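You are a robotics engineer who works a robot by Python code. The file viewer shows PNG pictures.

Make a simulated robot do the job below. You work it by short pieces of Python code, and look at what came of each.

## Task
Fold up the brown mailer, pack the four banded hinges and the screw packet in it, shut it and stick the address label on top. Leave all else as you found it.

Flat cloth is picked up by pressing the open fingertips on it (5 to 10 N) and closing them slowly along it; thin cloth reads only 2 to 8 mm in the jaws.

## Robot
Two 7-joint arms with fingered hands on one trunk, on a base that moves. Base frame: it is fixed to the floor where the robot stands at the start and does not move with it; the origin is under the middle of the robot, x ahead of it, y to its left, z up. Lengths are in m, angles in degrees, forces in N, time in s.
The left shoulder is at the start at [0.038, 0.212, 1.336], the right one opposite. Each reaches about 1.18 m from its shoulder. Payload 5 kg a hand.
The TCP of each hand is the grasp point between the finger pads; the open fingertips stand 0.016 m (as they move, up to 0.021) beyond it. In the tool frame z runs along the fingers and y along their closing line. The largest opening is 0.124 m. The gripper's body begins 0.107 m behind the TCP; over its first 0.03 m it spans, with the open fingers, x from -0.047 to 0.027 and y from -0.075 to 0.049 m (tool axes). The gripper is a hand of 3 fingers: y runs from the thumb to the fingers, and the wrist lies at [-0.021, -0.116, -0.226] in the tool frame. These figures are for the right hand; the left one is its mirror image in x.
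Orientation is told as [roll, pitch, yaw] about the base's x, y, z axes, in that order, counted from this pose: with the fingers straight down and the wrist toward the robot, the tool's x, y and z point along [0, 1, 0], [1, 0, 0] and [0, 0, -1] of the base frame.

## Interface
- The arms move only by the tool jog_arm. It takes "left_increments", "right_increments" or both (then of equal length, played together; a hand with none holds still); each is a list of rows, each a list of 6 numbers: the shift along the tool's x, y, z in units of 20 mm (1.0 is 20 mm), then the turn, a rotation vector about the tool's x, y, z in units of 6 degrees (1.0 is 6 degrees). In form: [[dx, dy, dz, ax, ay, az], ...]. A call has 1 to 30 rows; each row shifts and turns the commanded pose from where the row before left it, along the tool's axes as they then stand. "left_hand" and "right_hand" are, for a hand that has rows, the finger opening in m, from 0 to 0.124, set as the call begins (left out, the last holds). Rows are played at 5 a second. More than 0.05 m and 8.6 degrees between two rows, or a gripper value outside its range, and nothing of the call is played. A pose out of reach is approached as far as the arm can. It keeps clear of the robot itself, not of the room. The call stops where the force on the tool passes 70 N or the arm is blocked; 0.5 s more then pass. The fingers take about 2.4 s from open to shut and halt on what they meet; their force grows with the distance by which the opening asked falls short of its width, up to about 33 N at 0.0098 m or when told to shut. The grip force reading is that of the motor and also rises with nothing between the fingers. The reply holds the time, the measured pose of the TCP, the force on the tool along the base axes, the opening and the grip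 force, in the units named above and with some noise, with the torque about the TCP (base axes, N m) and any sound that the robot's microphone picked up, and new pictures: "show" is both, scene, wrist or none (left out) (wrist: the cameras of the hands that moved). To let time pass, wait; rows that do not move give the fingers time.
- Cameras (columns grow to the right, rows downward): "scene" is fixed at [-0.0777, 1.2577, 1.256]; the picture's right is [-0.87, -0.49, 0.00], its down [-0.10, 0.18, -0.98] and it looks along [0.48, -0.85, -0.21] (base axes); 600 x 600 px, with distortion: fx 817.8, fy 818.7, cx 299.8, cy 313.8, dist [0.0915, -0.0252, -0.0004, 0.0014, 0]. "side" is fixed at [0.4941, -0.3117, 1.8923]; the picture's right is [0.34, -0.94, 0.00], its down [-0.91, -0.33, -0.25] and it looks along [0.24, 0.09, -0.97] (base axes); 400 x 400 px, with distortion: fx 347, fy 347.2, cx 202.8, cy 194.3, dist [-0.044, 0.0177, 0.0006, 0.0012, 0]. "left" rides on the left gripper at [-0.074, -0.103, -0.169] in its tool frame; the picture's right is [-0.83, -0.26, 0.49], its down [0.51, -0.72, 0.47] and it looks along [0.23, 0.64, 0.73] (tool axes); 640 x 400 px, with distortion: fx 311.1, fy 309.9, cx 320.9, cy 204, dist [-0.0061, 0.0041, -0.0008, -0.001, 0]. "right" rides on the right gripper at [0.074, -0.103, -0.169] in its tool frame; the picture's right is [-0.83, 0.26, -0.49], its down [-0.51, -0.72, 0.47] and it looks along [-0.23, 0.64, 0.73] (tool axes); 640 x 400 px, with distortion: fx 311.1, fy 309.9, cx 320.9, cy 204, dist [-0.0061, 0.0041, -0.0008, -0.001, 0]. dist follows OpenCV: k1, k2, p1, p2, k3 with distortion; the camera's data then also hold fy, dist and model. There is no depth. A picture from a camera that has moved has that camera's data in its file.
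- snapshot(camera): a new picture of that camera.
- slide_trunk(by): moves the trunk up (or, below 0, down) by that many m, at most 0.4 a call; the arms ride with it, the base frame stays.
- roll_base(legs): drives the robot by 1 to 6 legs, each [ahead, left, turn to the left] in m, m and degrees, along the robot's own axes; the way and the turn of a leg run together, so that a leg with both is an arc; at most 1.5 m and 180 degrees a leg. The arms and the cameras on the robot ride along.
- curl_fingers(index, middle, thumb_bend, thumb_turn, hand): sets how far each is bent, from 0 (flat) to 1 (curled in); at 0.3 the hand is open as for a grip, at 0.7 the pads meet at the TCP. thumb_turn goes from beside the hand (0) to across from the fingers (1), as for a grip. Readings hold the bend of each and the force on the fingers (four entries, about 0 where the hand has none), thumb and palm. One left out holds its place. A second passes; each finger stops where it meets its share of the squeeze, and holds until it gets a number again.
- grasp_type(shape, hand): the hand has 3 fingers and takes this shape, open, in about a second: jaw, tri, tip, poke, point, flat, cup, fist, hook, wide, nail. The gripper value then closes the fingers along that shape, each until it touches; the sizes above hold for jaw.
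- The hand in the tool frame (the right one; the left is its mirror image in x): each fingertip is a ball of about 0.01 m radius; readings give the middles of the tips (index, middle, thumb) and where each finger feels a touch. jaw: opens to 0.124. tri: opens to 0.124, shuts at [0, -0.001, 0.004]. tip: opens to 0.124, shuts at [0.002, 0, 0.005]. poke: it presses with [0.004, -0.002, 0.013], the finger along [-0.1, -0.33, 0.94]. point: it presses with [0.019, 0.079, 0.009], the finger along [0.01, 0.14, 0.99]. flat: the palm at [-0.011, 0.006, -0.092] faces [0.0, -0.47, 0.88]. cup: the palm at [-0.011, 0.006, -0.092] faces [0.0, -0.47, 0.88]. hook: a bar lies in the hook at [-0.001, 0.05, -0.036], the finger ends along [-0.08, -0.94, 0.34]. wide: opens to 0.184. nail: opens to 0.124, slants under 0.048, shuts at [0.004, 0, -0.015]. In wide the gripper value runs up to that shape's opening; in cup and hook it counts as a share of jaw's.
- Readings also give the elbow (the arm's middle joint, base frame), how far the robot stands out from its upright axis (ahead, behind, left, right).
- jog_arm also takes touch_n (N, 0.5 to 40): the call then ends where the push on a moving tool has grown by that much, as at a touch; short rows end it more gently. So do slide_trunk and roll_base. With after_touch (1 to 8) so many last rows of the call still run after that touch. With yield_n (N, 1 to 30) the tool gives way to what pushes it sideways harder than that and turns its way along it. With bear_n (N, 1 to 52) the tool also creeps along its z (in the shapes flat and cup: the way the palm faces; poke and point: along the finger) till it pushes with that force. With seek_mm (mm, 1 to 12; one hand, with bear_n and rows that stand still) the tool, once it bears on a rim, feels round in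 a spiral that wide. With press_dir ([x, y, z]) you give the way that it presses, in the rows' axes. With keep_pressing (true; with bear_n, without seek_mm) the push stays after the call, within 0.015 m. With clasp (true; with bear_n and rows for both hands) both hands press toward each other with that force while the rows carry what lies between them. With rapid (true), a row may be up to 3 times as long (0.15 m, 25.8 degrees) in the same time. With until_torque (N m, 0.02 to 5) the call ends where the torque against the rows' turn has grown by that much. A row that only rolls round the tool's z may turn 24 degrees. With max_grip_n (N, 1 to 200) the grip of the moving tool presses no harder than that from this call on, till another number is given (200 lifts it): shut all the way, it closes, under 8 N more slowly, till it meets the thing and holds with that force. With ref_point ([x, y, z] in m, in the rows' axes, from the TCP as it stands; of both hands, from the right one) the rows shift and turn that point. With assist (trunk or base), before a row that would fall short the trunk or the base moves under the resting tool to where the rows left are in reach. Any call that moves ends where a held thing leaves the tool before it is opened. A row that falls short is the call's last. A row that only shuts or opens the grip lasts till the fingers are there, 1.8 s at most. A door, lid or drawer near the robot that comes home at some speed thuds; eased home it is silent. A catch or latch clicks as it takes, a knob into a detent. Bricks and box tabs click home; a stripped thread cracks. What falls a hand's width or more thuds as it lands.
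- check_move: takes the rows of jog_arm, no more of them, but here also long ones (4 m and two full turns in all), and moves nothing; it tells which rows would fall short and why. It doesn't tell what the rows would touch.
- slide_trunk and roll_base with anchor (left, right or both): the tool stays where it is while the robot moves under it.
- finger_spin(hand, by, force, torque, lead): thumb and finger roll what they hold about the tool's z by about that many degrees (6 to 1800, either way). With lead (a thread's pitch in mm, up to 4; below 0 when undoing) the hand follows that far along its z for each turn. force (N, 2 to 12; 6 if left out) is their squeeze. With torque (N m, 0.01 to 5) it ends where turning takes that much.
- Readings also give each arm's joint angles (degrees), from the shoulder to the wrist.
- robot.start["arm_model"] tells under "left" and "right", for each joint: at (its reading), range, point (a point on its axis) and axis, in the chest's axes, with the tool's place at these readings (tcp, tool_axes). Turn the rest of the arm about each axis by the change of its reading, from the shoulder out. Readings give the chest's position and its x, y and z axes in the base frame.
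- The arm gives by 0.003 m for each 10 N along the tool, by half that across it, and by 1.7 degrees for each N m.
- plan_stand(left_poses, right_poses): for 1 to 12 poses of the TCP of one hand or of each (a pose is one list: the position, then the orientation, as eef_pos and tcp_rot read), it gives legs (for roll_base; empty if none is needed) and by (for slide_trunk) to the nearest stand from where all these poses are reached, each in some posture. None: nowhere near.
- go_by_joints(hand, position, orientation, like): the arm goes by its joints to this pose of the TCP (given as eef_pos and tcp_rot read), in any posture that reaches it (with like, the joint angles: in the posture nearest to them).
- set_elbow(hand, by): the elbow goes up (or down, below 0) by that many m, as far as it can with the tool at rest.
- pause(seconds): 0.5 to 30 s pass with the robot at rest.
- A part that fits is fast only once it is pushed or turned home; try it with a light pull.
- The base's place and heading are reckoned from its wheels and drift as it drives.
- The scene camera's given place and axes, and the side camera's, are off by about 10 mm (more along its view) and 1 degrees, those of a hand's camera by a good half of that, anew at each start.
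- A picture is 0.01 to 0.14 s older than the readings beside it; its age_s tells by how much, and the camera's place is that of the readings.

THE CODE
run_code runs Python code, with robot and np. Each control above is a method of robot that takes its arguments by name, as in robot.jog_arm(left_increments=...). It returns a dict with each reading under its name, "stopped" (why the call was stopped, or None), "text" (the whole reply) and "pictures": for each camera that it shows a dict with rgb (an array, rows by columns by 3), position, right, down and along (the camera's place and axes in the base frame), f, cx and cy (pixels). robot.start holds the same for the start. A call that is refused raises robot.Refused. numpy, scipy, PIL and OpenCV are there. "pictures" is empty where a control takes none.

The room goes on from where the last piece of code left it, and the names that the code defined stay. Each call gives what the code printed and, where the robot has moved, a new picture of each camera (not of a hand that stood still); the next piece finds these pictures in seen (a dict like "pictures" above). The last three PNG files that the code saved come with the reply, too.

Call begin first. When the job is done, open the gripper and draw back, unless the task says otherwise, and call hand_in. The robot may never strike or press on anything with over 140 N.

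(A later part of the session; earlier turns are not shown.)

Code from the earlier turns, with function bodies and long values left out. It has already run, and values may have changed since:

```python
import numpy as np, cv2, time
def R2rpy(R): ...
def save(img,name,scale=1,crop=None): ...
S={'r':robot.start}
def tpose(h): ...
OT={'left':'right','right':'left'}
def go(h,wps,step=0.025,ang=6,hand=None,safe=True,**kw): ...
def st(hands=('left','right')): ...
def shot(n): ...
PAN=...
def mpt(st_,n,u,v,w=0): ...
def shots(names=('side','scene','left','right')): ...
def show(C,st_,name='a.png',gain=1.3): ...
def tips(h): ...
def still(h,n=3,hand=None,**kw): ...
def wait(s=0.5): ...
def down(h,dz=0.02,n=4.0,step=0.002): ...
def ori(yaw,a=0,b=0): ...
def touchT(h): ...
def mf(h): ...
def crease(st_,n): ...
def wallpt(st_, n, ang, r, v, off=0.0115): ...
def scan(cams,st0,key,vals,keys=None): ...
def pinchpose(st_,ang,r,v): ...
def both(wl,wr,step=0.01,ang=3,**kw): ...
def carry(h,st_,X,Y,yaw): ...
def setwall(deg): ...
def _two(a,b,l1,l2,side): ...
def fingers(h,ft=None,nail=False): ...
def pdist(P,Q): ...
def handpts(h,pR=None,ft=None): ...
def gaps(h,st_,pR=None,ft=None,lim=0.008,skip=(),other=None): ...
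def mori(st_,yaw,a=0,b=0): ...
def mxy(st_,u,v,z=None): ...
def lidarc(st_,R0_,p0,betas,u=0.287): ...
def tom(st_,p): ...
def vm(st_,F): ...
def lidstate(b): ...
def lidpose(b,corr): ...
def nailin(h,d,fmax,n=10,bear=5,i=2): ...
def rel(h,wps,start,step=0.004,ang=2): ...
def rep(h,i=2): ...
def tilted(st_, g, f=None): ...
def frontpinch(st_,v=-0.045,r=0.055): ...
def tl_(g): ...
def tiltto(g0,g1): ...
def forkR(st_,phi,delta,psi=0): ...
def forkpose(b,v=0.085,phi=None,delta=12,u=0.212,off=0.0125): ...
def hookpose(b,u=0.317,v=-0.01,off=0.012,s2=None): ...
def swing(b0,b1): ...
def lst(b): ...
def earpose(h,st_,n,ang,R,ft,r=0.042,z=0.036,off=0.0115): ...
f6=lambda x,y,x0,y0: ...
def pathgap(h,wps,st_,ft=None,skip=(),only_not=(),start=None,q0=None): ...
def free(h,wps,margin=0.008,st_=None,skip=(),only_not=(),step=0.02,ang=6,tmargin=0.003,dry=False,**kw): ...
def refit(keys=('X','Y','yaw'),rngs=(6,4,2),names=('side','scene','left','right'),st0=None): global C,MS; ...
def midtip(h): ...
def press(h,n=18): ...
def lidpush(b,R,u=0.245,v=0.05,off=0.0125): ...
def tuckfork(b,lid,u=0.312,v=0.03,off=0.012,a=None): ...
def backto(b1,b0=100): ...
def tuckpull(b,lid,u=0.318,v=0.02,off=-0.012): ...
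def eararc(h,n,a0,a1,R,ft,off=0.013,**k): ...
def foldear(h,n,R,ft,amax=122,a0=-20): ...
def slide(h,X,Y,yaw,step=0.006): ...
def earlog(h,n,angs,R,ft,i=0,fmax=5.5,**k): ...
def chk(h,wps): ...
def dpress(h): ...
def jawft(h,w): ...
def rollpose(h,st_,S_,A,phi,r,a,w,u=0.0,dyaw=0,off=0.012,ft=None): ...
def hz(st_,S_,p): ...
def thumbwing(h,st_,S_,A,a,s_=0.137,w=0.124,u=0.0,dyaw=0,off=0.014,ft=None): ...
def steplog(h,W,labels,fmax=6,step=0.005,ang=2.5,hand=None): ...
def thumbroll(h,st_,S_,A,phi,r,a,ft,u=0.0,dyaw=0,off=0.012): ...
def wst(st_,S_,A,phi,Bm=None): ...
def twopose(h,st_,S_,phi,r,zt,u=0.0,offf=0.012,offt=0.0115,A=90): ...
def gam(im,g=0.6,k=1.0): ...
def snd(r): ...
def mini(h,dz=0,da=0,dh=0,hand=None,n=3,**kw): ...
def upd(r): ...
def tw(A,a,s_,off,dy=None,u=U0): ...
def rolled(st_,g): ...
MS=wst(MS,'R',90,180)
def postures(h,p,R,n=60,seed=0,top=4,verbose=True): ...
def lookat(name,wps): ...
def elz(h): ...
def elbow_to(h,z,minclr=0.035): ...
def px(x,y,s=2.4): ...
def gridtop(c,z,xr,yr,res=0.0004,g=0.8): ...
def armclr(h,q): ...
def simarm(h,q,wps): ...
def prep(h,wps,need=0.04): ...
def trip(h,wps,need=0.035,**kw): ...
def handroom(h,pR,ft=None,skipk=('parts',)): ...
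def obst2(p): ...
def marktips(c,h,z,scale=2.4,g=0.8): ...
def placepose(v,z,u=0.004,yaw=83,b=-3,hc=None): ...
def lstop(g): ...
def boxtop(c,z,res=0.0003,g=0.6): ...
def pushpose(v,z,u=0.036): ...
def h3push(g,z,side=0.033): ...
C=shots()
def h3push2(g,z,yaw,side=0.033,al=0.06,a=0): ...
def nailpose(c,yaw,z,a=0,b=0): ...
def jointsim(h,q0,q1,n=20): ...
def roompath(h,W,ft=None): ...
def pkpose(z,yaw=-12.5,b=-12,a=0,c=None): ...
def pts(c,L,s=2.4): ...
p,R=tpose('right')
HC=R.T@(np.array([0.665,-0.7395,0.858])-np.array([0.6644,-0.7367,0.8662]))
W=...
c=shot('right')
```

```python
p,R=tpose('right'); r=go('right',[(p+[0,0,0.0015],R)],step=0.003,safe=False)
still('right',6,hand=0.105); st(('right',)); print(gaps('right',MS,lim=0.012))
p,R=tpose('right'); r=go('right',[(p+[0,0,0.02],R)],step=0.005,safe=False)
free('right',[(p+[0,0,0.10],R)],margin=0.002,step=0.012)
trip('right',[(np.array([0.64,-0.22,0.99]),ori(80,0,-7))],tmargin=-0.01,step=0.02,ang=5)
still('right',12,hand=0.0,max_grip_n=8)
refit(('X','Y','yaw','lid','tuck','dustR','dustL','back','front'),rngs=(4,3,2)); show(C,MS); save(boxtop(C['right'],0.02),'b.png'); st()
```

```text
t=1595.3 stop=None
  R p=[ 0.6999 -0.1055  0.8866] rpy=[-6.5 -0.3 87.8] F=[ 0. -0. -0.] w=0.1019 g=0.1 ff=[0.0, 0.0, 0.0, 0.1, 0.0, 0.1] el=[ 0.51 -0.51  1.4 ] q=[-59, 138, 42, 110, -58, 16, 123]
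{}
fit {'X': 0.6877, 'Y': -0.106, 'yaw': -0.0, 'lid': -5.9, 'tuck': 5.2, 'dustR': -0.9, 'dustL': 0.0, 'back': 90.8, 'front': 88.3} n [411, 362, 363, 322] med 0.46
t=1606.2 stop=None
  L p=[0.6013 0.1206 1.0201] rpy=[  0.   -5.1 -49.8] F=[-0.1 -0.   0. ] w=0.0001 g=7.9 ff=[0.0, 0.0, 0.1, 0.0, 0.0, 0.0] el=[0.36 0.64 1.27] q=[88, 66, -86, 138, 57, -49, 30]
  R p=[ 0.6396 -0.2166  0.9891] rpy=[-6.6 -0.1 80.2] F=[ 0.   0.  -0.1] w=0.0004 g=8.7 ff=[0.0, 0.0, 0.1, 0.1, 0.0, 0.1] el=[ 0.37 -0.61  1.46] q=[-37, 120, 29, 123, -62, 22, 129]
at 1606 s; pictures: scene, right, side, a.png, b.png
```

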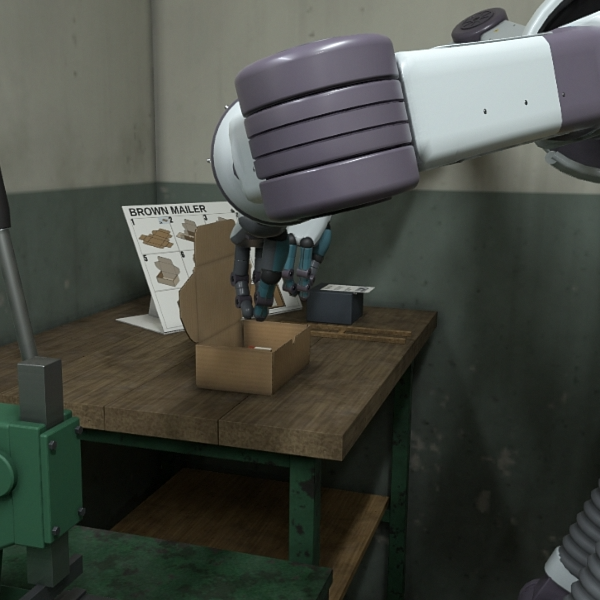

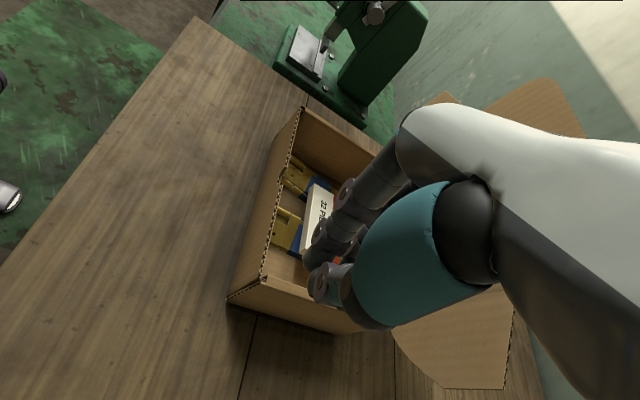

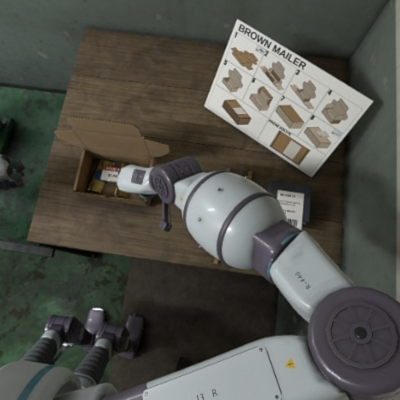

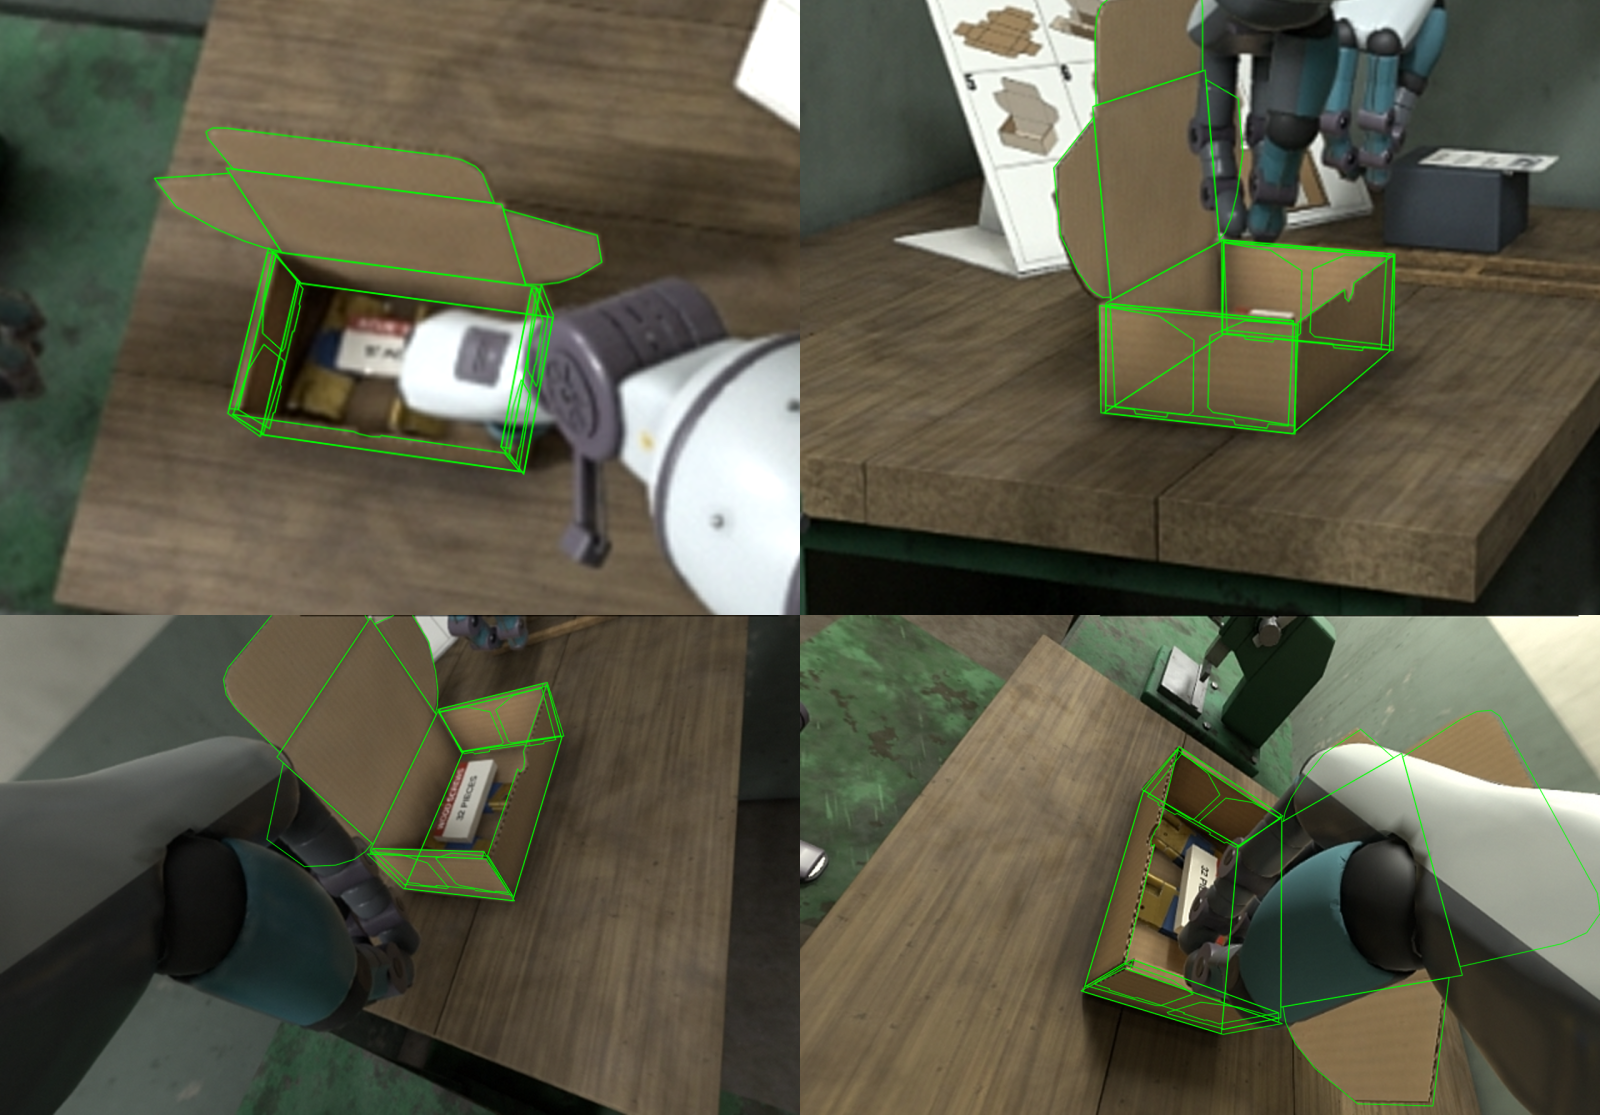

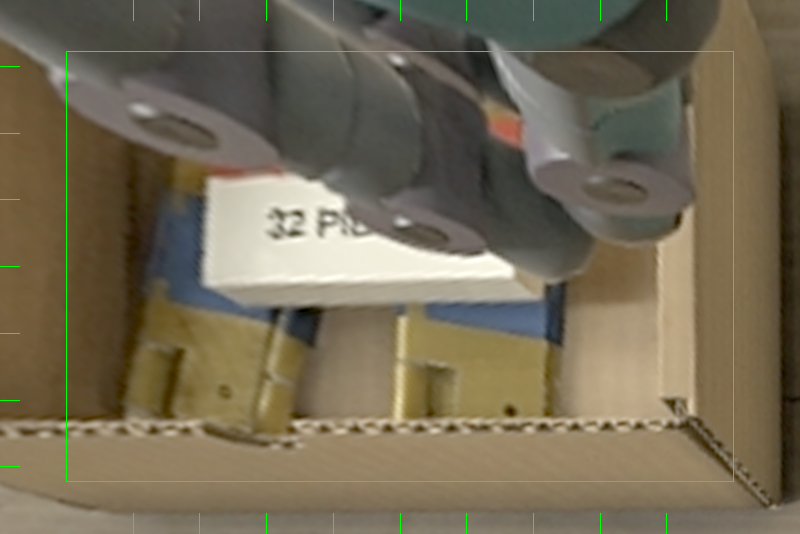

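```python
for n in ('lid','tuck','dustR','dustL','back'): print(n,PAN[n][:3],np.round(np.array(PAN[n][3]),4).tolist())
print(crease(MS,'dustR'),crease(MS,'lid'),crease(MS,'tuck'))
U0=PAN['lid'][1][0]
def lidpinch(st_,v,r=0.125,yaw=0,b=0):
    R=mori(st_,yaw,90-st_['back']-st_['lid'],b); return mpt(st_,'lid',U0+r,v,-0.001)-R@np.array([0,0,0.004]),R
for v,b in ((0.02,0),(0.02,-15),(0.0,-15)):
    pR=lidpinch(MS,v,b=b); print(v,b,np.round(pR[0],4),np.round(R2rpy(pR[1]),1),gaps('left',MS,pR,ft=jawft('left',0.002),lim=0.012)); postures('left',*pR,n=20,top=2)
```

```text
lid ('back', (0.1394, 0), (1, 0)) [[0.1394, -0.097], [0.1394, 0.097], [0.2674, 0.097], [0.2674, -0.097]]
tuck ('lid', (0.2674, 0), (1, 0)) [[0.2674, -0.092], [0.2674, 0.092], [0.314, 0.092], [0.324, 0.0895], [0.3315, 0.082], [0.334, 0.072], [0.334, -0.072], [0.3315, -0.082], [0.324, -0.0895], [0.314, -0.092]]
dustR ('lid', (0, -0.097), (0, -1)) [[0.1415, -0.097], [0.144, -0.109], [0.152, -0.124], [0.168, -0.141], [0.196, -0.1605], [0.238, -0.1605], [0.2605, -0.097]]
dustL ('lid', (0, 0.097), (0, 1)) [[0.1415, 0.097], [0.144, 0.109], [0.152, 0.124], [0.168, 0.141], [0.196, 0.1605], [0.238, 0.1605], [0.2605, 0.097]]
back ('floor', (0.0658, 0), (1, 0)) [[0.0658, -0.105], [0.0658, 0.105], [0.1394, 0.105], [0.1394, -0.105]]
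(array([ 0.741 , -0.203 ,  0.7887]), array([-0.0889,  0.    , -0.996 ])) (array([ 0.7535, -0.106 ,  0.9276]), array([-0.0005, -1.    ,  0.    ])) (array([ 0.7649, -0.106 ,  1.055 ]), array([-0.0005, -1.    ,  0.    ]))
0.02 0 [ 0.765 -0.086  1.056] [ 0.   5.1 -0. ] {'lid': ('midtip', 0), 'tuck': ('thbtip', 1)}
  clr 0.097 ('elbow', 'lever') marg 25 q=[98, 23, -86, 108, 51, -90, 84] el=[0.59 0.37 1.27]
  clr 0.097 ('elbow', 'lever') marg 27 q=[100, 23, -88, 108, 52, -88, 85] el=[0.6  0.37 1.28]
0.02 -15 [ 0.7649 -0.085   1.0559] [-15.    5.1  -0. ] {'lid': ('idxtip', 0), 'tuck': ('idxtip', 0)}
  clr 0.101 ('elbow', 'lever') marg 32 q=[96, 30, -85, 112, 51, -77, 90] el=[0.57 0.43 1.26]
  clr 0.101 ('elbow', 'lever') marg 32 q=[99, 30, -88, 112, 52, -74, 92] el=[0.57 0.43 1.28]
0.0 -15 [ 0.7649 -0.105   1.0559] [-15.    5.1  -0. ] {'lid': ('idxtip', 0), 'tuck': ('idxtip', 0)}
  clr 0.098 ('elbow', 'lever') marg 33 q=[95, 27, -84, 111, 50, -78, 91] el=[0.58 0.41 1.25]
  clr 0.097 ('elbow', 'lever') marg 33 q=[99, 28, -88, 111, 52, -75, 93] el=[0.58 0.41 1.28]
at 1606 s; pictures: none, as the robot has not moved
```

```python
trip('right',[(np.array([0.66,-0.36,1.06]),ori(72,0,0))],step=0.025,ang=5)
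upd(robot.grasp_type(shape='point',hand='right')); wait(2.0); ftp=np.array(S['r']['right_fingertips']); print(ftp)
def dustpose(h,st_,S_,ang,R,ft,r=0.082,d=0.048,off=0.012):
    s=1 if S_=='L' else -1
    return mpt({**st_,'dust'+S_:ang},'dust'+S_,U0+r,s*(0.097+d),-off)-R@ft[0],R
oth=handpts('left',lidpinch(MS,0.02,b=-12),ft=jawft('left',0.002))
for yaw,a,b in ((70,0,0),(70,-10,0),(50,-5,0)):
    print(yaw,a,b)
    for ang in (-15,0,30,60,90,110,130):
        pR=dustpose('right',MS,'R',ang,mori(MS,yaw,a,b),ftp); print('  ',ang,np.round(tom(MS,pR[0]+pR[1]@ftp[0]),3),gaps('right',{**MS,'dustR':max(ang,0)},pR,ft=ftp,lim=0.012,other=oth))
st(('right',))
```

```text
[[ 0.0192  0.0769 -0.0006]
 [-0.0137 -0.0089 -0.0689]
 [ 0.0231  0.0368 -0.0331]]
70 0 0
   -15 [ 0.096 -0.14   0.155] {'dustR': ('idx1', 10)}
   0 [ 0.084 -0.145  0.156] {'dustR': ('idx1', -1)}
   30 [ 0.059 -0.145  0.158] {'dustR': ('idx2', -3)}
   60 [ 0.037 -0.131  0.16 ] {'dustR': ('idx2', -4)}
   90 [ 0.024 -0.109  0.162] {'dustR': ('idx2', -5)}
   110 [ 0.023 -0.092  0.162] {'dustR': ('idx2', -5)}
   130 [ 0.028 -0.075  0.161] {'dustR': ('idx2', -4)}
70 -10 0
   -15 [ 0.096 -0.14   0.155] {'dustR': ('idx1', 9)}
   0 [ 0.084 -0.145  0.156] {'dustR': ('idx1', -2)}
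   30 [ 0.059 -0.145  0.158] {'dustR': ('idx2', -2)}
   60 [ 0.037 -0.131  0.16 ] {'dustR': ('idx2', -2)}
   90 [ 0.024 -0.109  0.162] {'dustR': ('idx2', -2)}
   110 [ 0.023 -0.092  0.162] {'dustR': ('idx2', -1)}
   130 [ 0.028 -0.075  0.161] {'dustR': ('idx2', -1)}
50 -5 0
   -15 [ 0.096 -0.14   0.155] {'dustR': ('thbtip', 6)}
   0 [ 0.084 -0.145  0.156] {'dustR': ('idx1', -2)}
   30 [ 0.059 -0.145  0.158] {'dustR': ('idx2', -1)}
   60 [ 0.037 -0.131  0.16 ] {'dustR': ('idx2', -2)}
   90 [ 0.024 -0.109  0.162] {'dustR': ('idx2', -3)}
   110 [ 0.023 -0.092  0.162] {'dustR': ('idx2', -3)}
   130 [ 0.028 -0.075  0.161] {'dustR': ('idx2', -3)}
t=1611.8 stop=None
  R p=[ 0.6612 -0.3624  1.0612] rpy=[-0.3  0.1 71.9] F=[-0.1  0.2  0. ] w=0.1188 g=0.1 ff=[0.0, 0.0, 0.1, 0.1, 0.1, 0.0] el=[ 0.26 -0.66  1.42] q=[-28, 105, 30, 112, -53, 48, 122]
at 1612 s; pictures: scene, right, side
```

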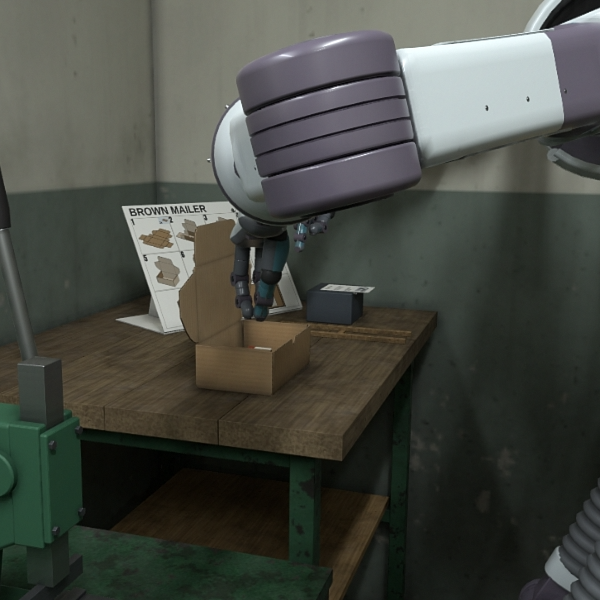

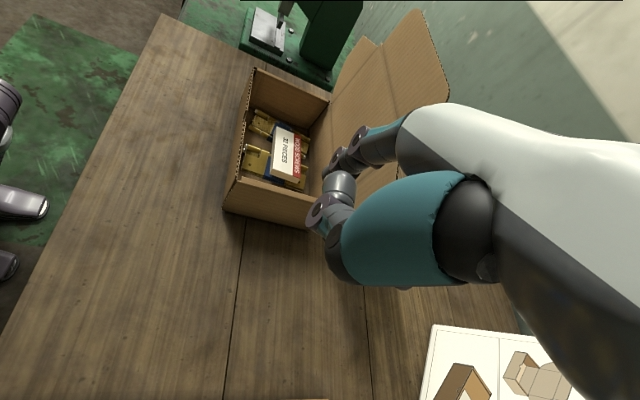

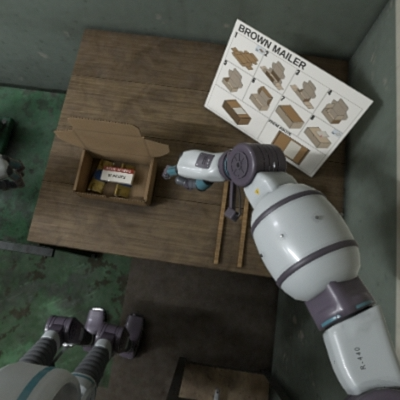

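```python
still('left',2,hand=0.04)
W=[(np.array([0.66,0.06,1.15]),ori(-25,0,-8)),lidpinch(MS,0.02,r=0.24,b=-10)]
trip('left',W,step=0.025,ang=5); st(('left',))
refit(('X','Y','yaw','lid','tuck','dustR','dustL'),rngs=(4,3,2)); show(C,MS)
print([ (r,gaps('left',MS,lidpinch(MS,0.02,r=r,b=-10),lim=0.02)) for r in (0.2,0.17,0.14,0.124)])
```

```text
t=1617.3 stop=None
  L p=[ 0.7732 -0.0867  1.1719] rpy=[-10.3   5.    0.1] F=[0.5 0.3 0.1] w=0.0401 g=0.1 ff=[0.1, 0.0, 0.0, 0.0, 0.0, 0.1] el=[0.59 0.4  1.32] q=[105, 27, -79, 110, 61, -86, 85]
fit {'X': 0.6888, 'Y': -0.1087, 'yaw': 0.3, 'lid': -4.1, 'tuck': 0.0, 'dustR': -2.9, 'dustL': -2.4} n [526, 409, 317, 430] med 0.56
[(0.2, {'tuck': ('idxtip', 19)}), (0.17, {'tuck': ('idxtip', 18)}), (0.14, {'tuck': ('idxtip', 18)}), (0.124, {'lid': ('idxtip', 18), 'tuck': ('idxtip', 18)})]
at 1617 s; pictures: scene, left, side, a.png
```

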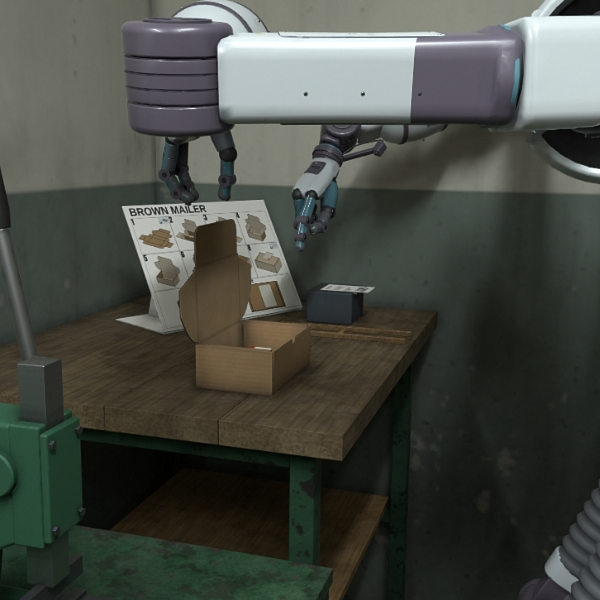

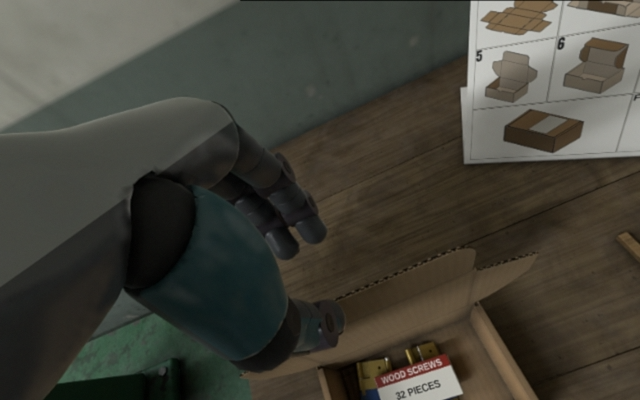

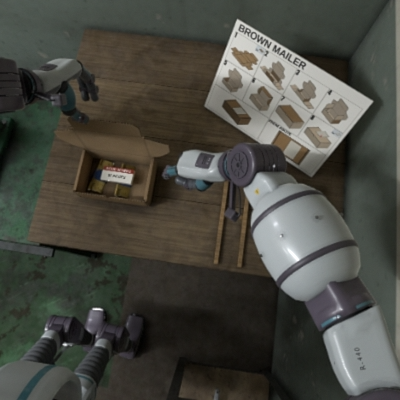

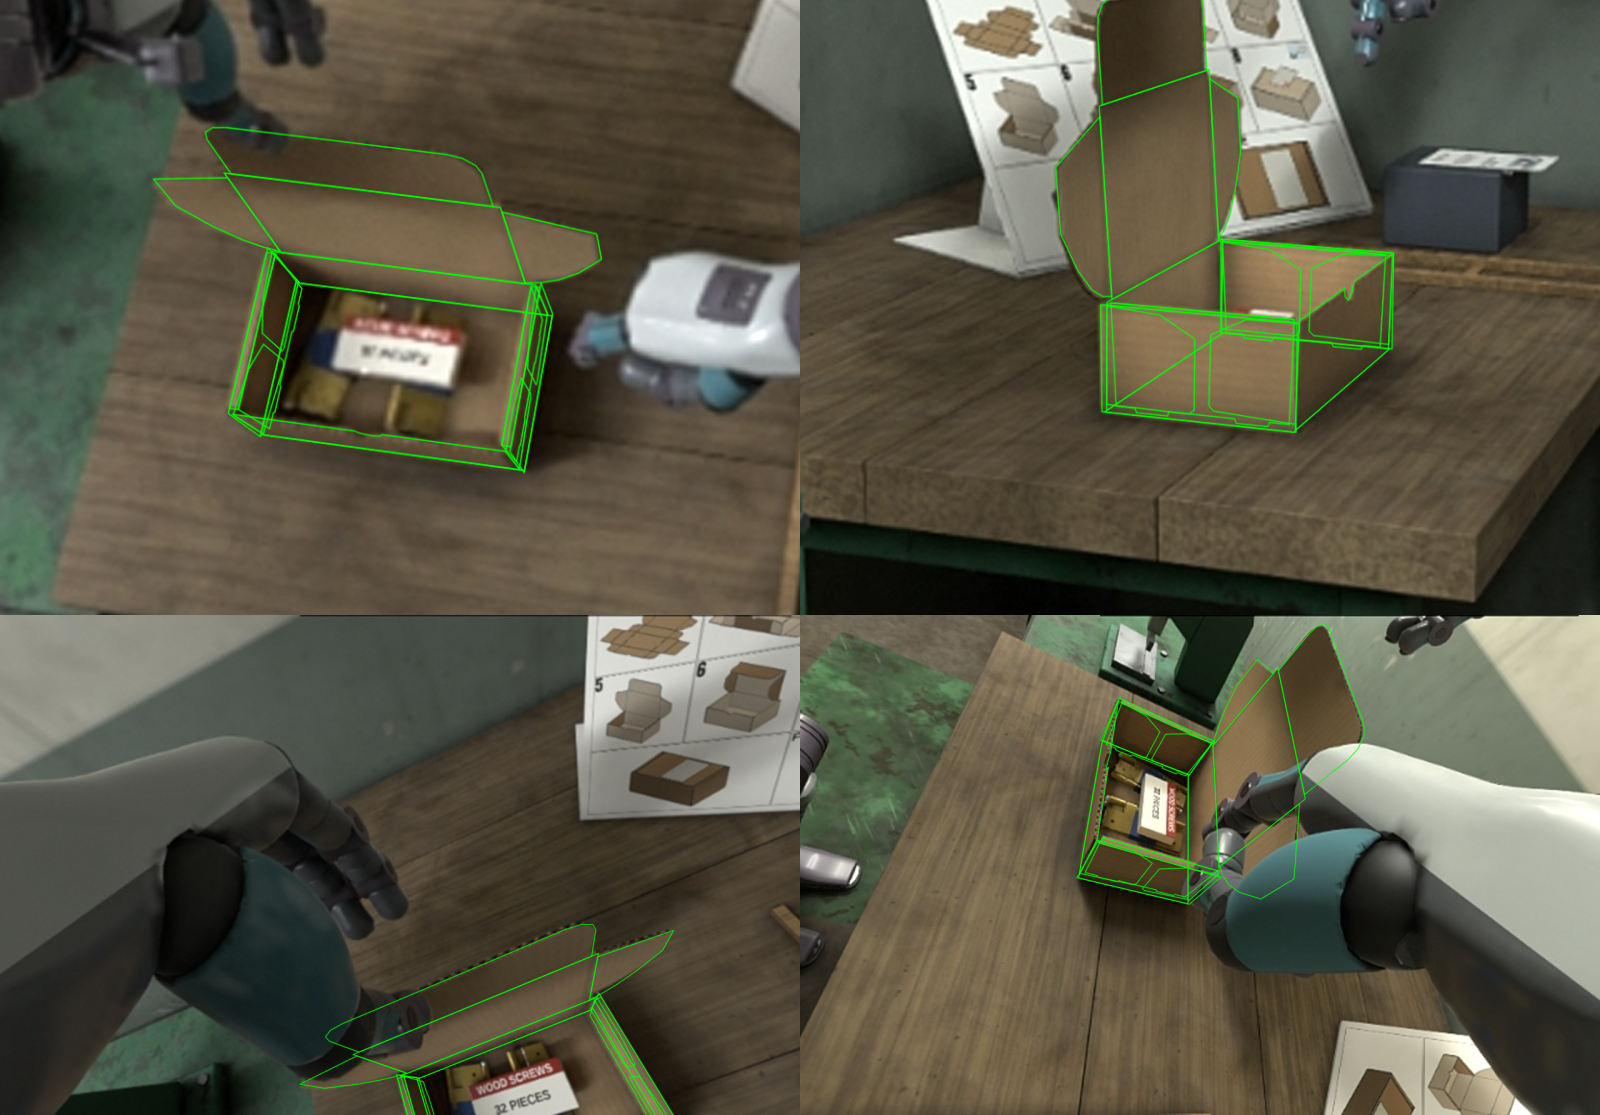

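```python
print(gaps('left',MS,lidpinch(MS,0.02,r=0.118,b=-8),lim=0.02))
free('left',[lidpinch(MS,0.02,r=0.16,b=-8)],margin=0.006,step=0.012)
r=go('left',[lidpinch(MS,0.02,r=0.118,b=-8)],step=0.005,touch_n=2.5)
still('left',8,hand=0.0,max_grip_n=25); st(('left',)); print(np.round(touchT('left')[0],4) if S['r'].get('left_touch') else None)
save(gam(shot('left')['rgb'],0.7),'a.png',2)
```

```text
{'lid': ('idxtip', 18), 'tuck': ('palm', 19)}
t=1624.6 stop=None
  L p=[ 0.762  -0.0895  1.0499] rpy=[-8.2  3.2  0. ] F=[ 0.2 -0.2  0. ] w=0.0001 g=24.6 ff=[14.4, 7.5, 0.0, 0.0, 21.3, 0.0] el=[0.58 0.4  1.26] q=[97, 26, -86, 112, 49, -83, 89]
  extra: {'left_touch': [[-0.0065, -0.002, 0.0045], [0.0168, -0.0007, 0.0041], [0.0012, -0.0052, 0.0036]]}
[ 0.7598 -0.0966  1.0465]
at 1625 s; pictures: scene, left, side, a.png
```

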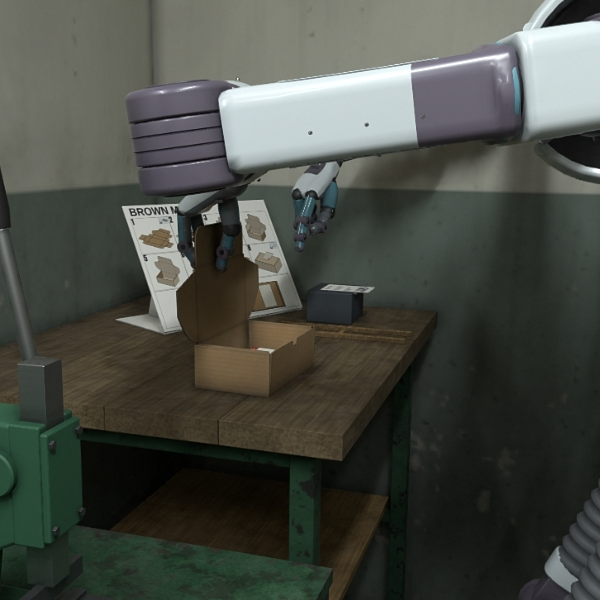

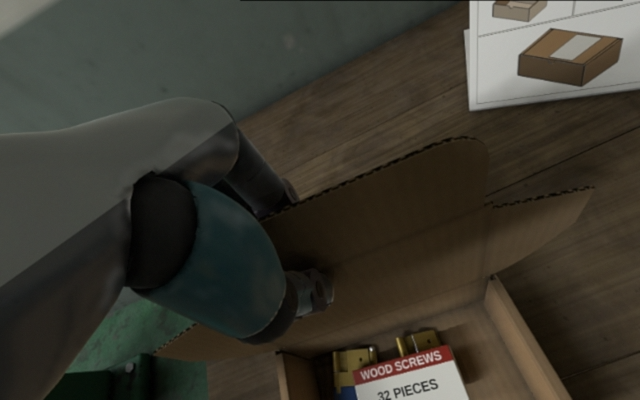

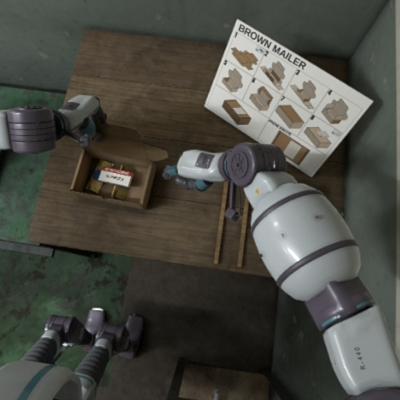

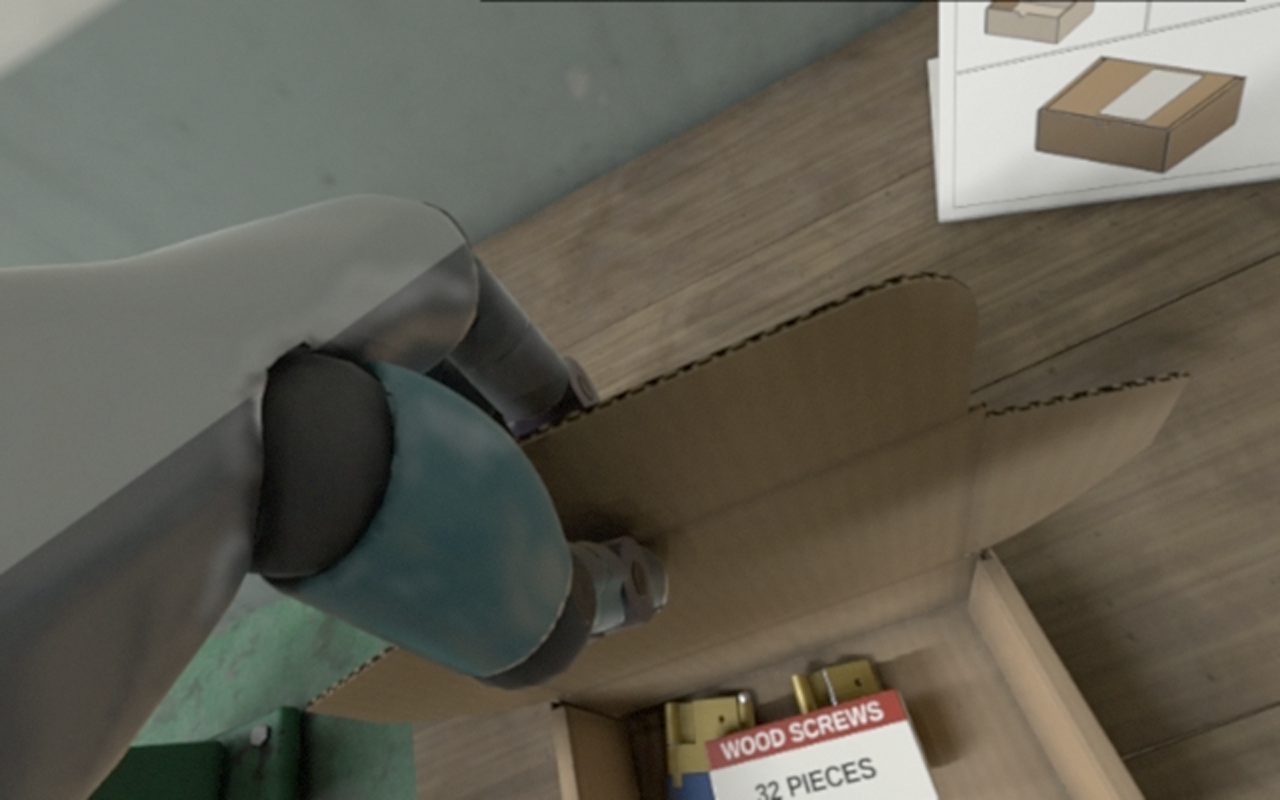

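```python
still('left',5,bear_n=7,press_dir=dpress('left'),keep_pressing=True); st(('left',))
refit(('X','Y','yaw','lid','tuck','dustR','dustL'),rngs=(8,5,3,2))
Rp=mori(MS,70,-12,0)
p0=dustpose('right',MS,'R',-22,Rp,ftp)
W=[(p0[0]+[0.0,-0.05,0.06],Rp),(p0[0]+[0,0,0.045],Rp),p0]
trip('right',W,margin=0.006,step=0.02,ang=5); st(('right',)); C=shots(); show(C,MS)
```

```text
t=1625.8 stop=None
  L p=[ 0.7619 -0.0895  1.0495] rpy=[-8.2  3.2  0. ] F=[ 0.4 -1.2  6.1] w=0.0001 g=25.1 ff=[15.0, 8.1, 0.0, 0.0, 23.0, 0.0] el=[0.58 0.4  1.26] q=[97, 26, -86, 112, 48, -83, 89]
  extra: {'left_still pressing with': 7, 'left_touch': [[-0.007, -0.0019, 0.004], [0.0181, -0.001, 0.0039], [0.0015, -0.0049, 0.0027]]}
fit {'X': 0.6841, 'Y': -0.1026, 'yaw': -3.5, 'lid': -3.9, 'tuck': 0.6, 'dustR': -1.7, 'dustL': 0.4} n [495, 394, 223, 426] med 0.46
t=1630.1 stop=None
  R p=[ 0.7629 -0.323   0.9924] rpy=[ -0.1 -12.1  66.4] F=[-0.5  0.5 -0.9] w=0.1188 g=0.1 ff=[0.0, 0.0, 0.1, 0.0, 0.0, 0.1] el=[ 0.36 -0.63  1.39] q=[-50, 114, 42, 99, -27, 34, 100]
  extra: {'left_still pressing with': 7, 'left_touch': [[-0.0059, -0.0023, 0.0049], [0.0173, -0.0014, 0.0047], [0.0003, -0.0048, 0.0029]]}
at 1630 s; pictures: scene, right, side, a.png
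```

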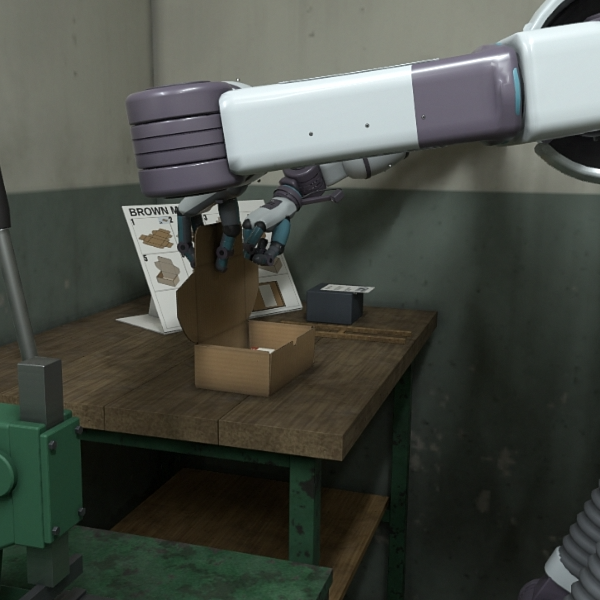

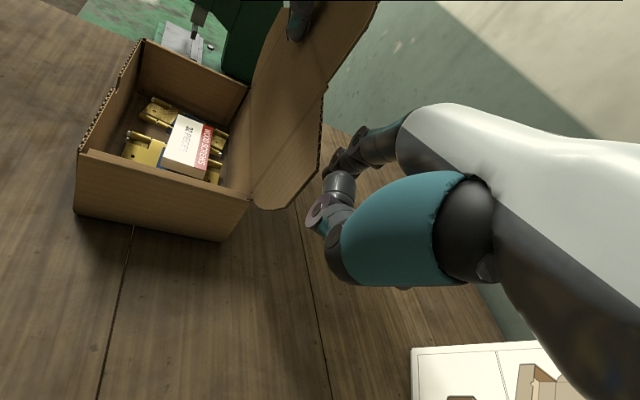

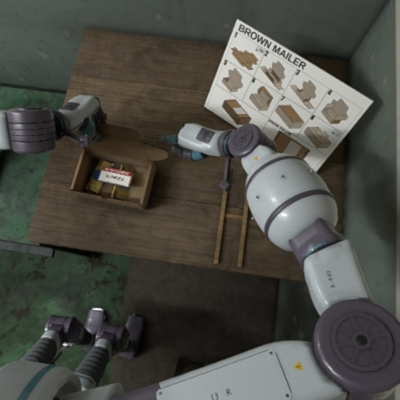

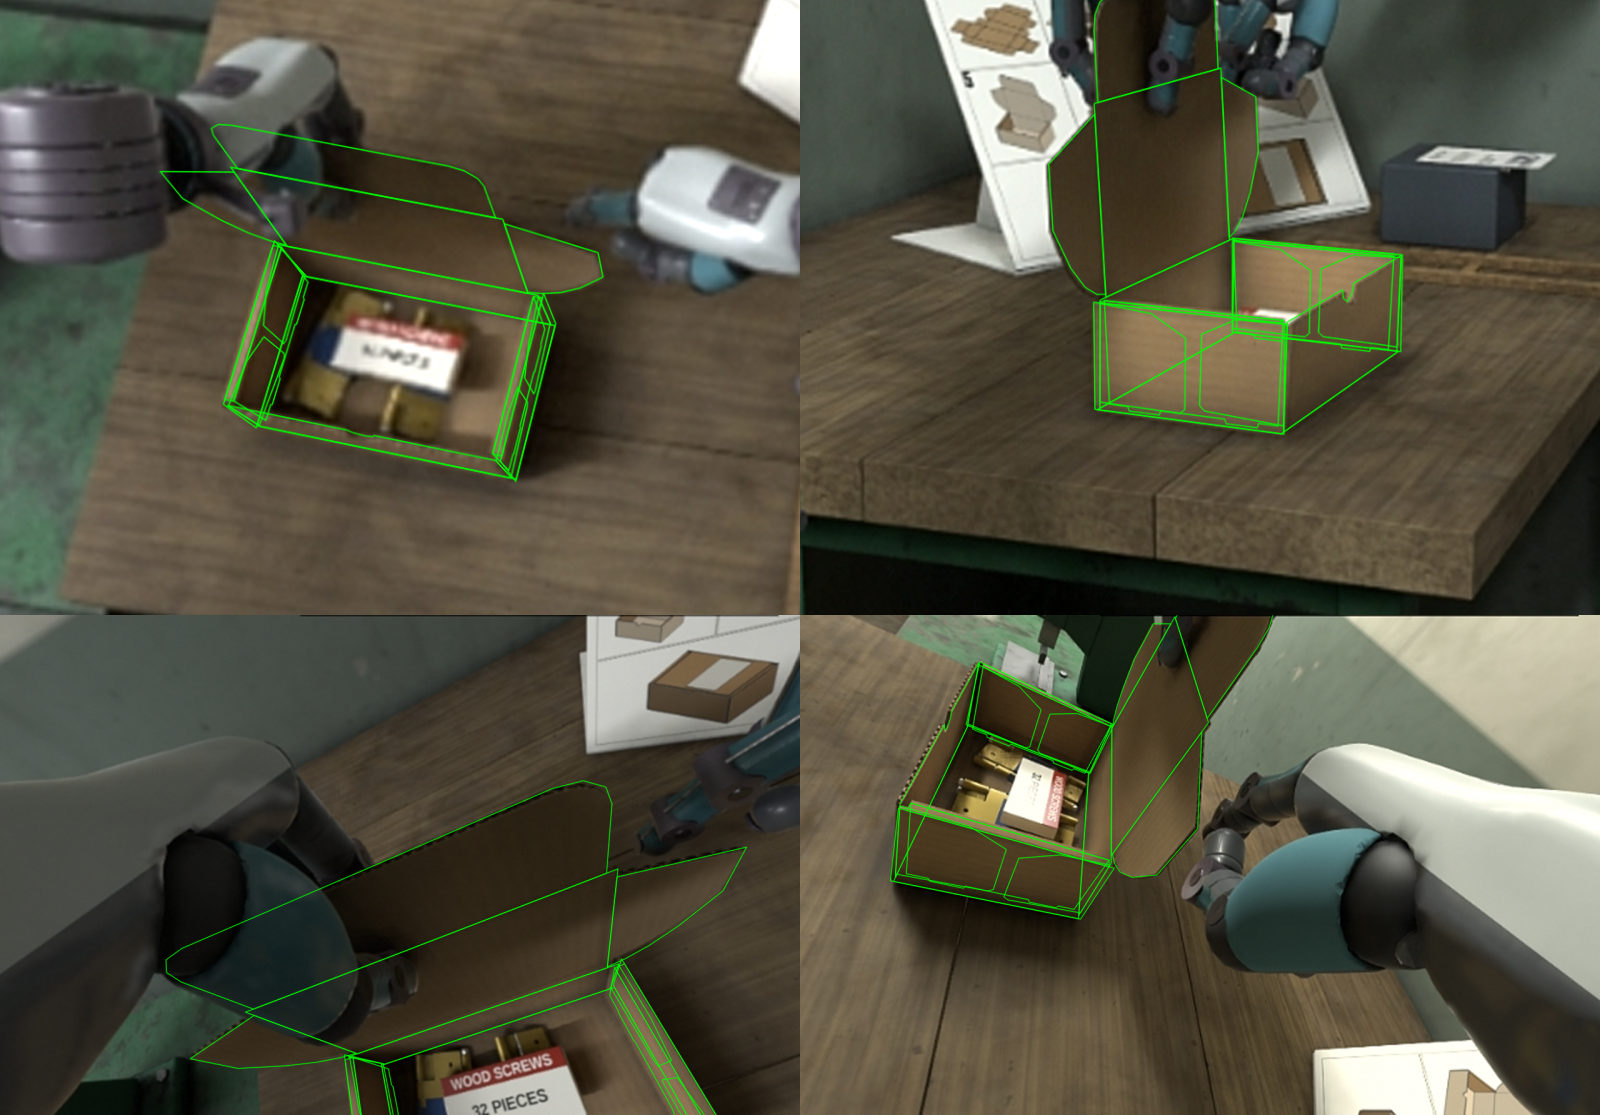

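```python
def dustlog(h,S_,angs,R,ft,fmax=5,**k):
    for a in angs:
        r=go(h,[dustpose(h,MS,S_,a,R,ft,**k)],step=0.006,safe=False); F=mf(h)
        print(a,np.round(tom(MS,tips(h)[0]),3),'F',np.round(vm(MS,F),1),'ff',S['r'][h+'_finger forces'][:1],'oth',np.round(mf(OT[h]),1))
        if r['stopped'] or np.linalg.norm(F)>fmax: print('halt'); return False
    return True
dustlog('right','R',[-5,8,20,32,44,56,68,80,90,100],Rp,ftp)
refit(('X','Y','yaw','lid','tuck','dustR'),rngs=(8,5,3,2),st0={**MS,'dustR':100}); show(C,MS)
```

```text
-5 [ 0.087 -0.144  0.156] F [ 0.3 -0.8  1. ] ff [0.4] oth [ 1.1 -1.6  6.6]
8 [ 0.075 -0.146  0.157] F [ 2.1 -0.3 -0.3] ff [1.5] oth [-0.4  1.3  7. ]
20 [ 0.064 -0.141  0.155] F [ 1.9 -0.4  0.1] ff [2.1] oth [-1.5  0.4  6.3]
32 [ 0.053 -0.147  0.158] F [ 1.5 -0.5  0.1] ff [1.8] oth [-1.1  0.7  7.4]
44 [ 0.048 -0.139  0.16 ] F [ 1.6 -1.2 -0.1] ff [2.3] oth [-1.5  0.4  7.5]
56 [ 0.036 -0.134  0.159] F [ 1.8 -1.5 -1.3] ff [2.0] oth [-0.9  0.7  5.8]
68 [ 0.03  -0.128  0.159] F [ 0.7 -1.1  0. ] ff [1.9] oth [-0.9 -0.4  6.3]
80 [ 0.025 -0.119  0.16 ] F [ 0.6 -1.2 -0.9] ff [1.7] oth [-0.2  0.1  7. ]
90 [ 0.022 -0.107  0.159] F [ 0.3 -2.   0.1] ff [1.6] oth [ 0.5 -0.5  7.5]
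100 [ 0.019 -0.101  0.161] F [ 0.2 -2.2  0.4] ff [1.1] oth [0.1 0.3 7.5]
fit {'X': 0.6834, 'Y': -0.1022, 'yaw': -3.5, 'lid': -4.8, 'tuck': 2.3, 'dustR': 99.2} n [452, 398, 185, 435] med 0.48
at 1640 s; pictures: scene, right, side, a.png
```

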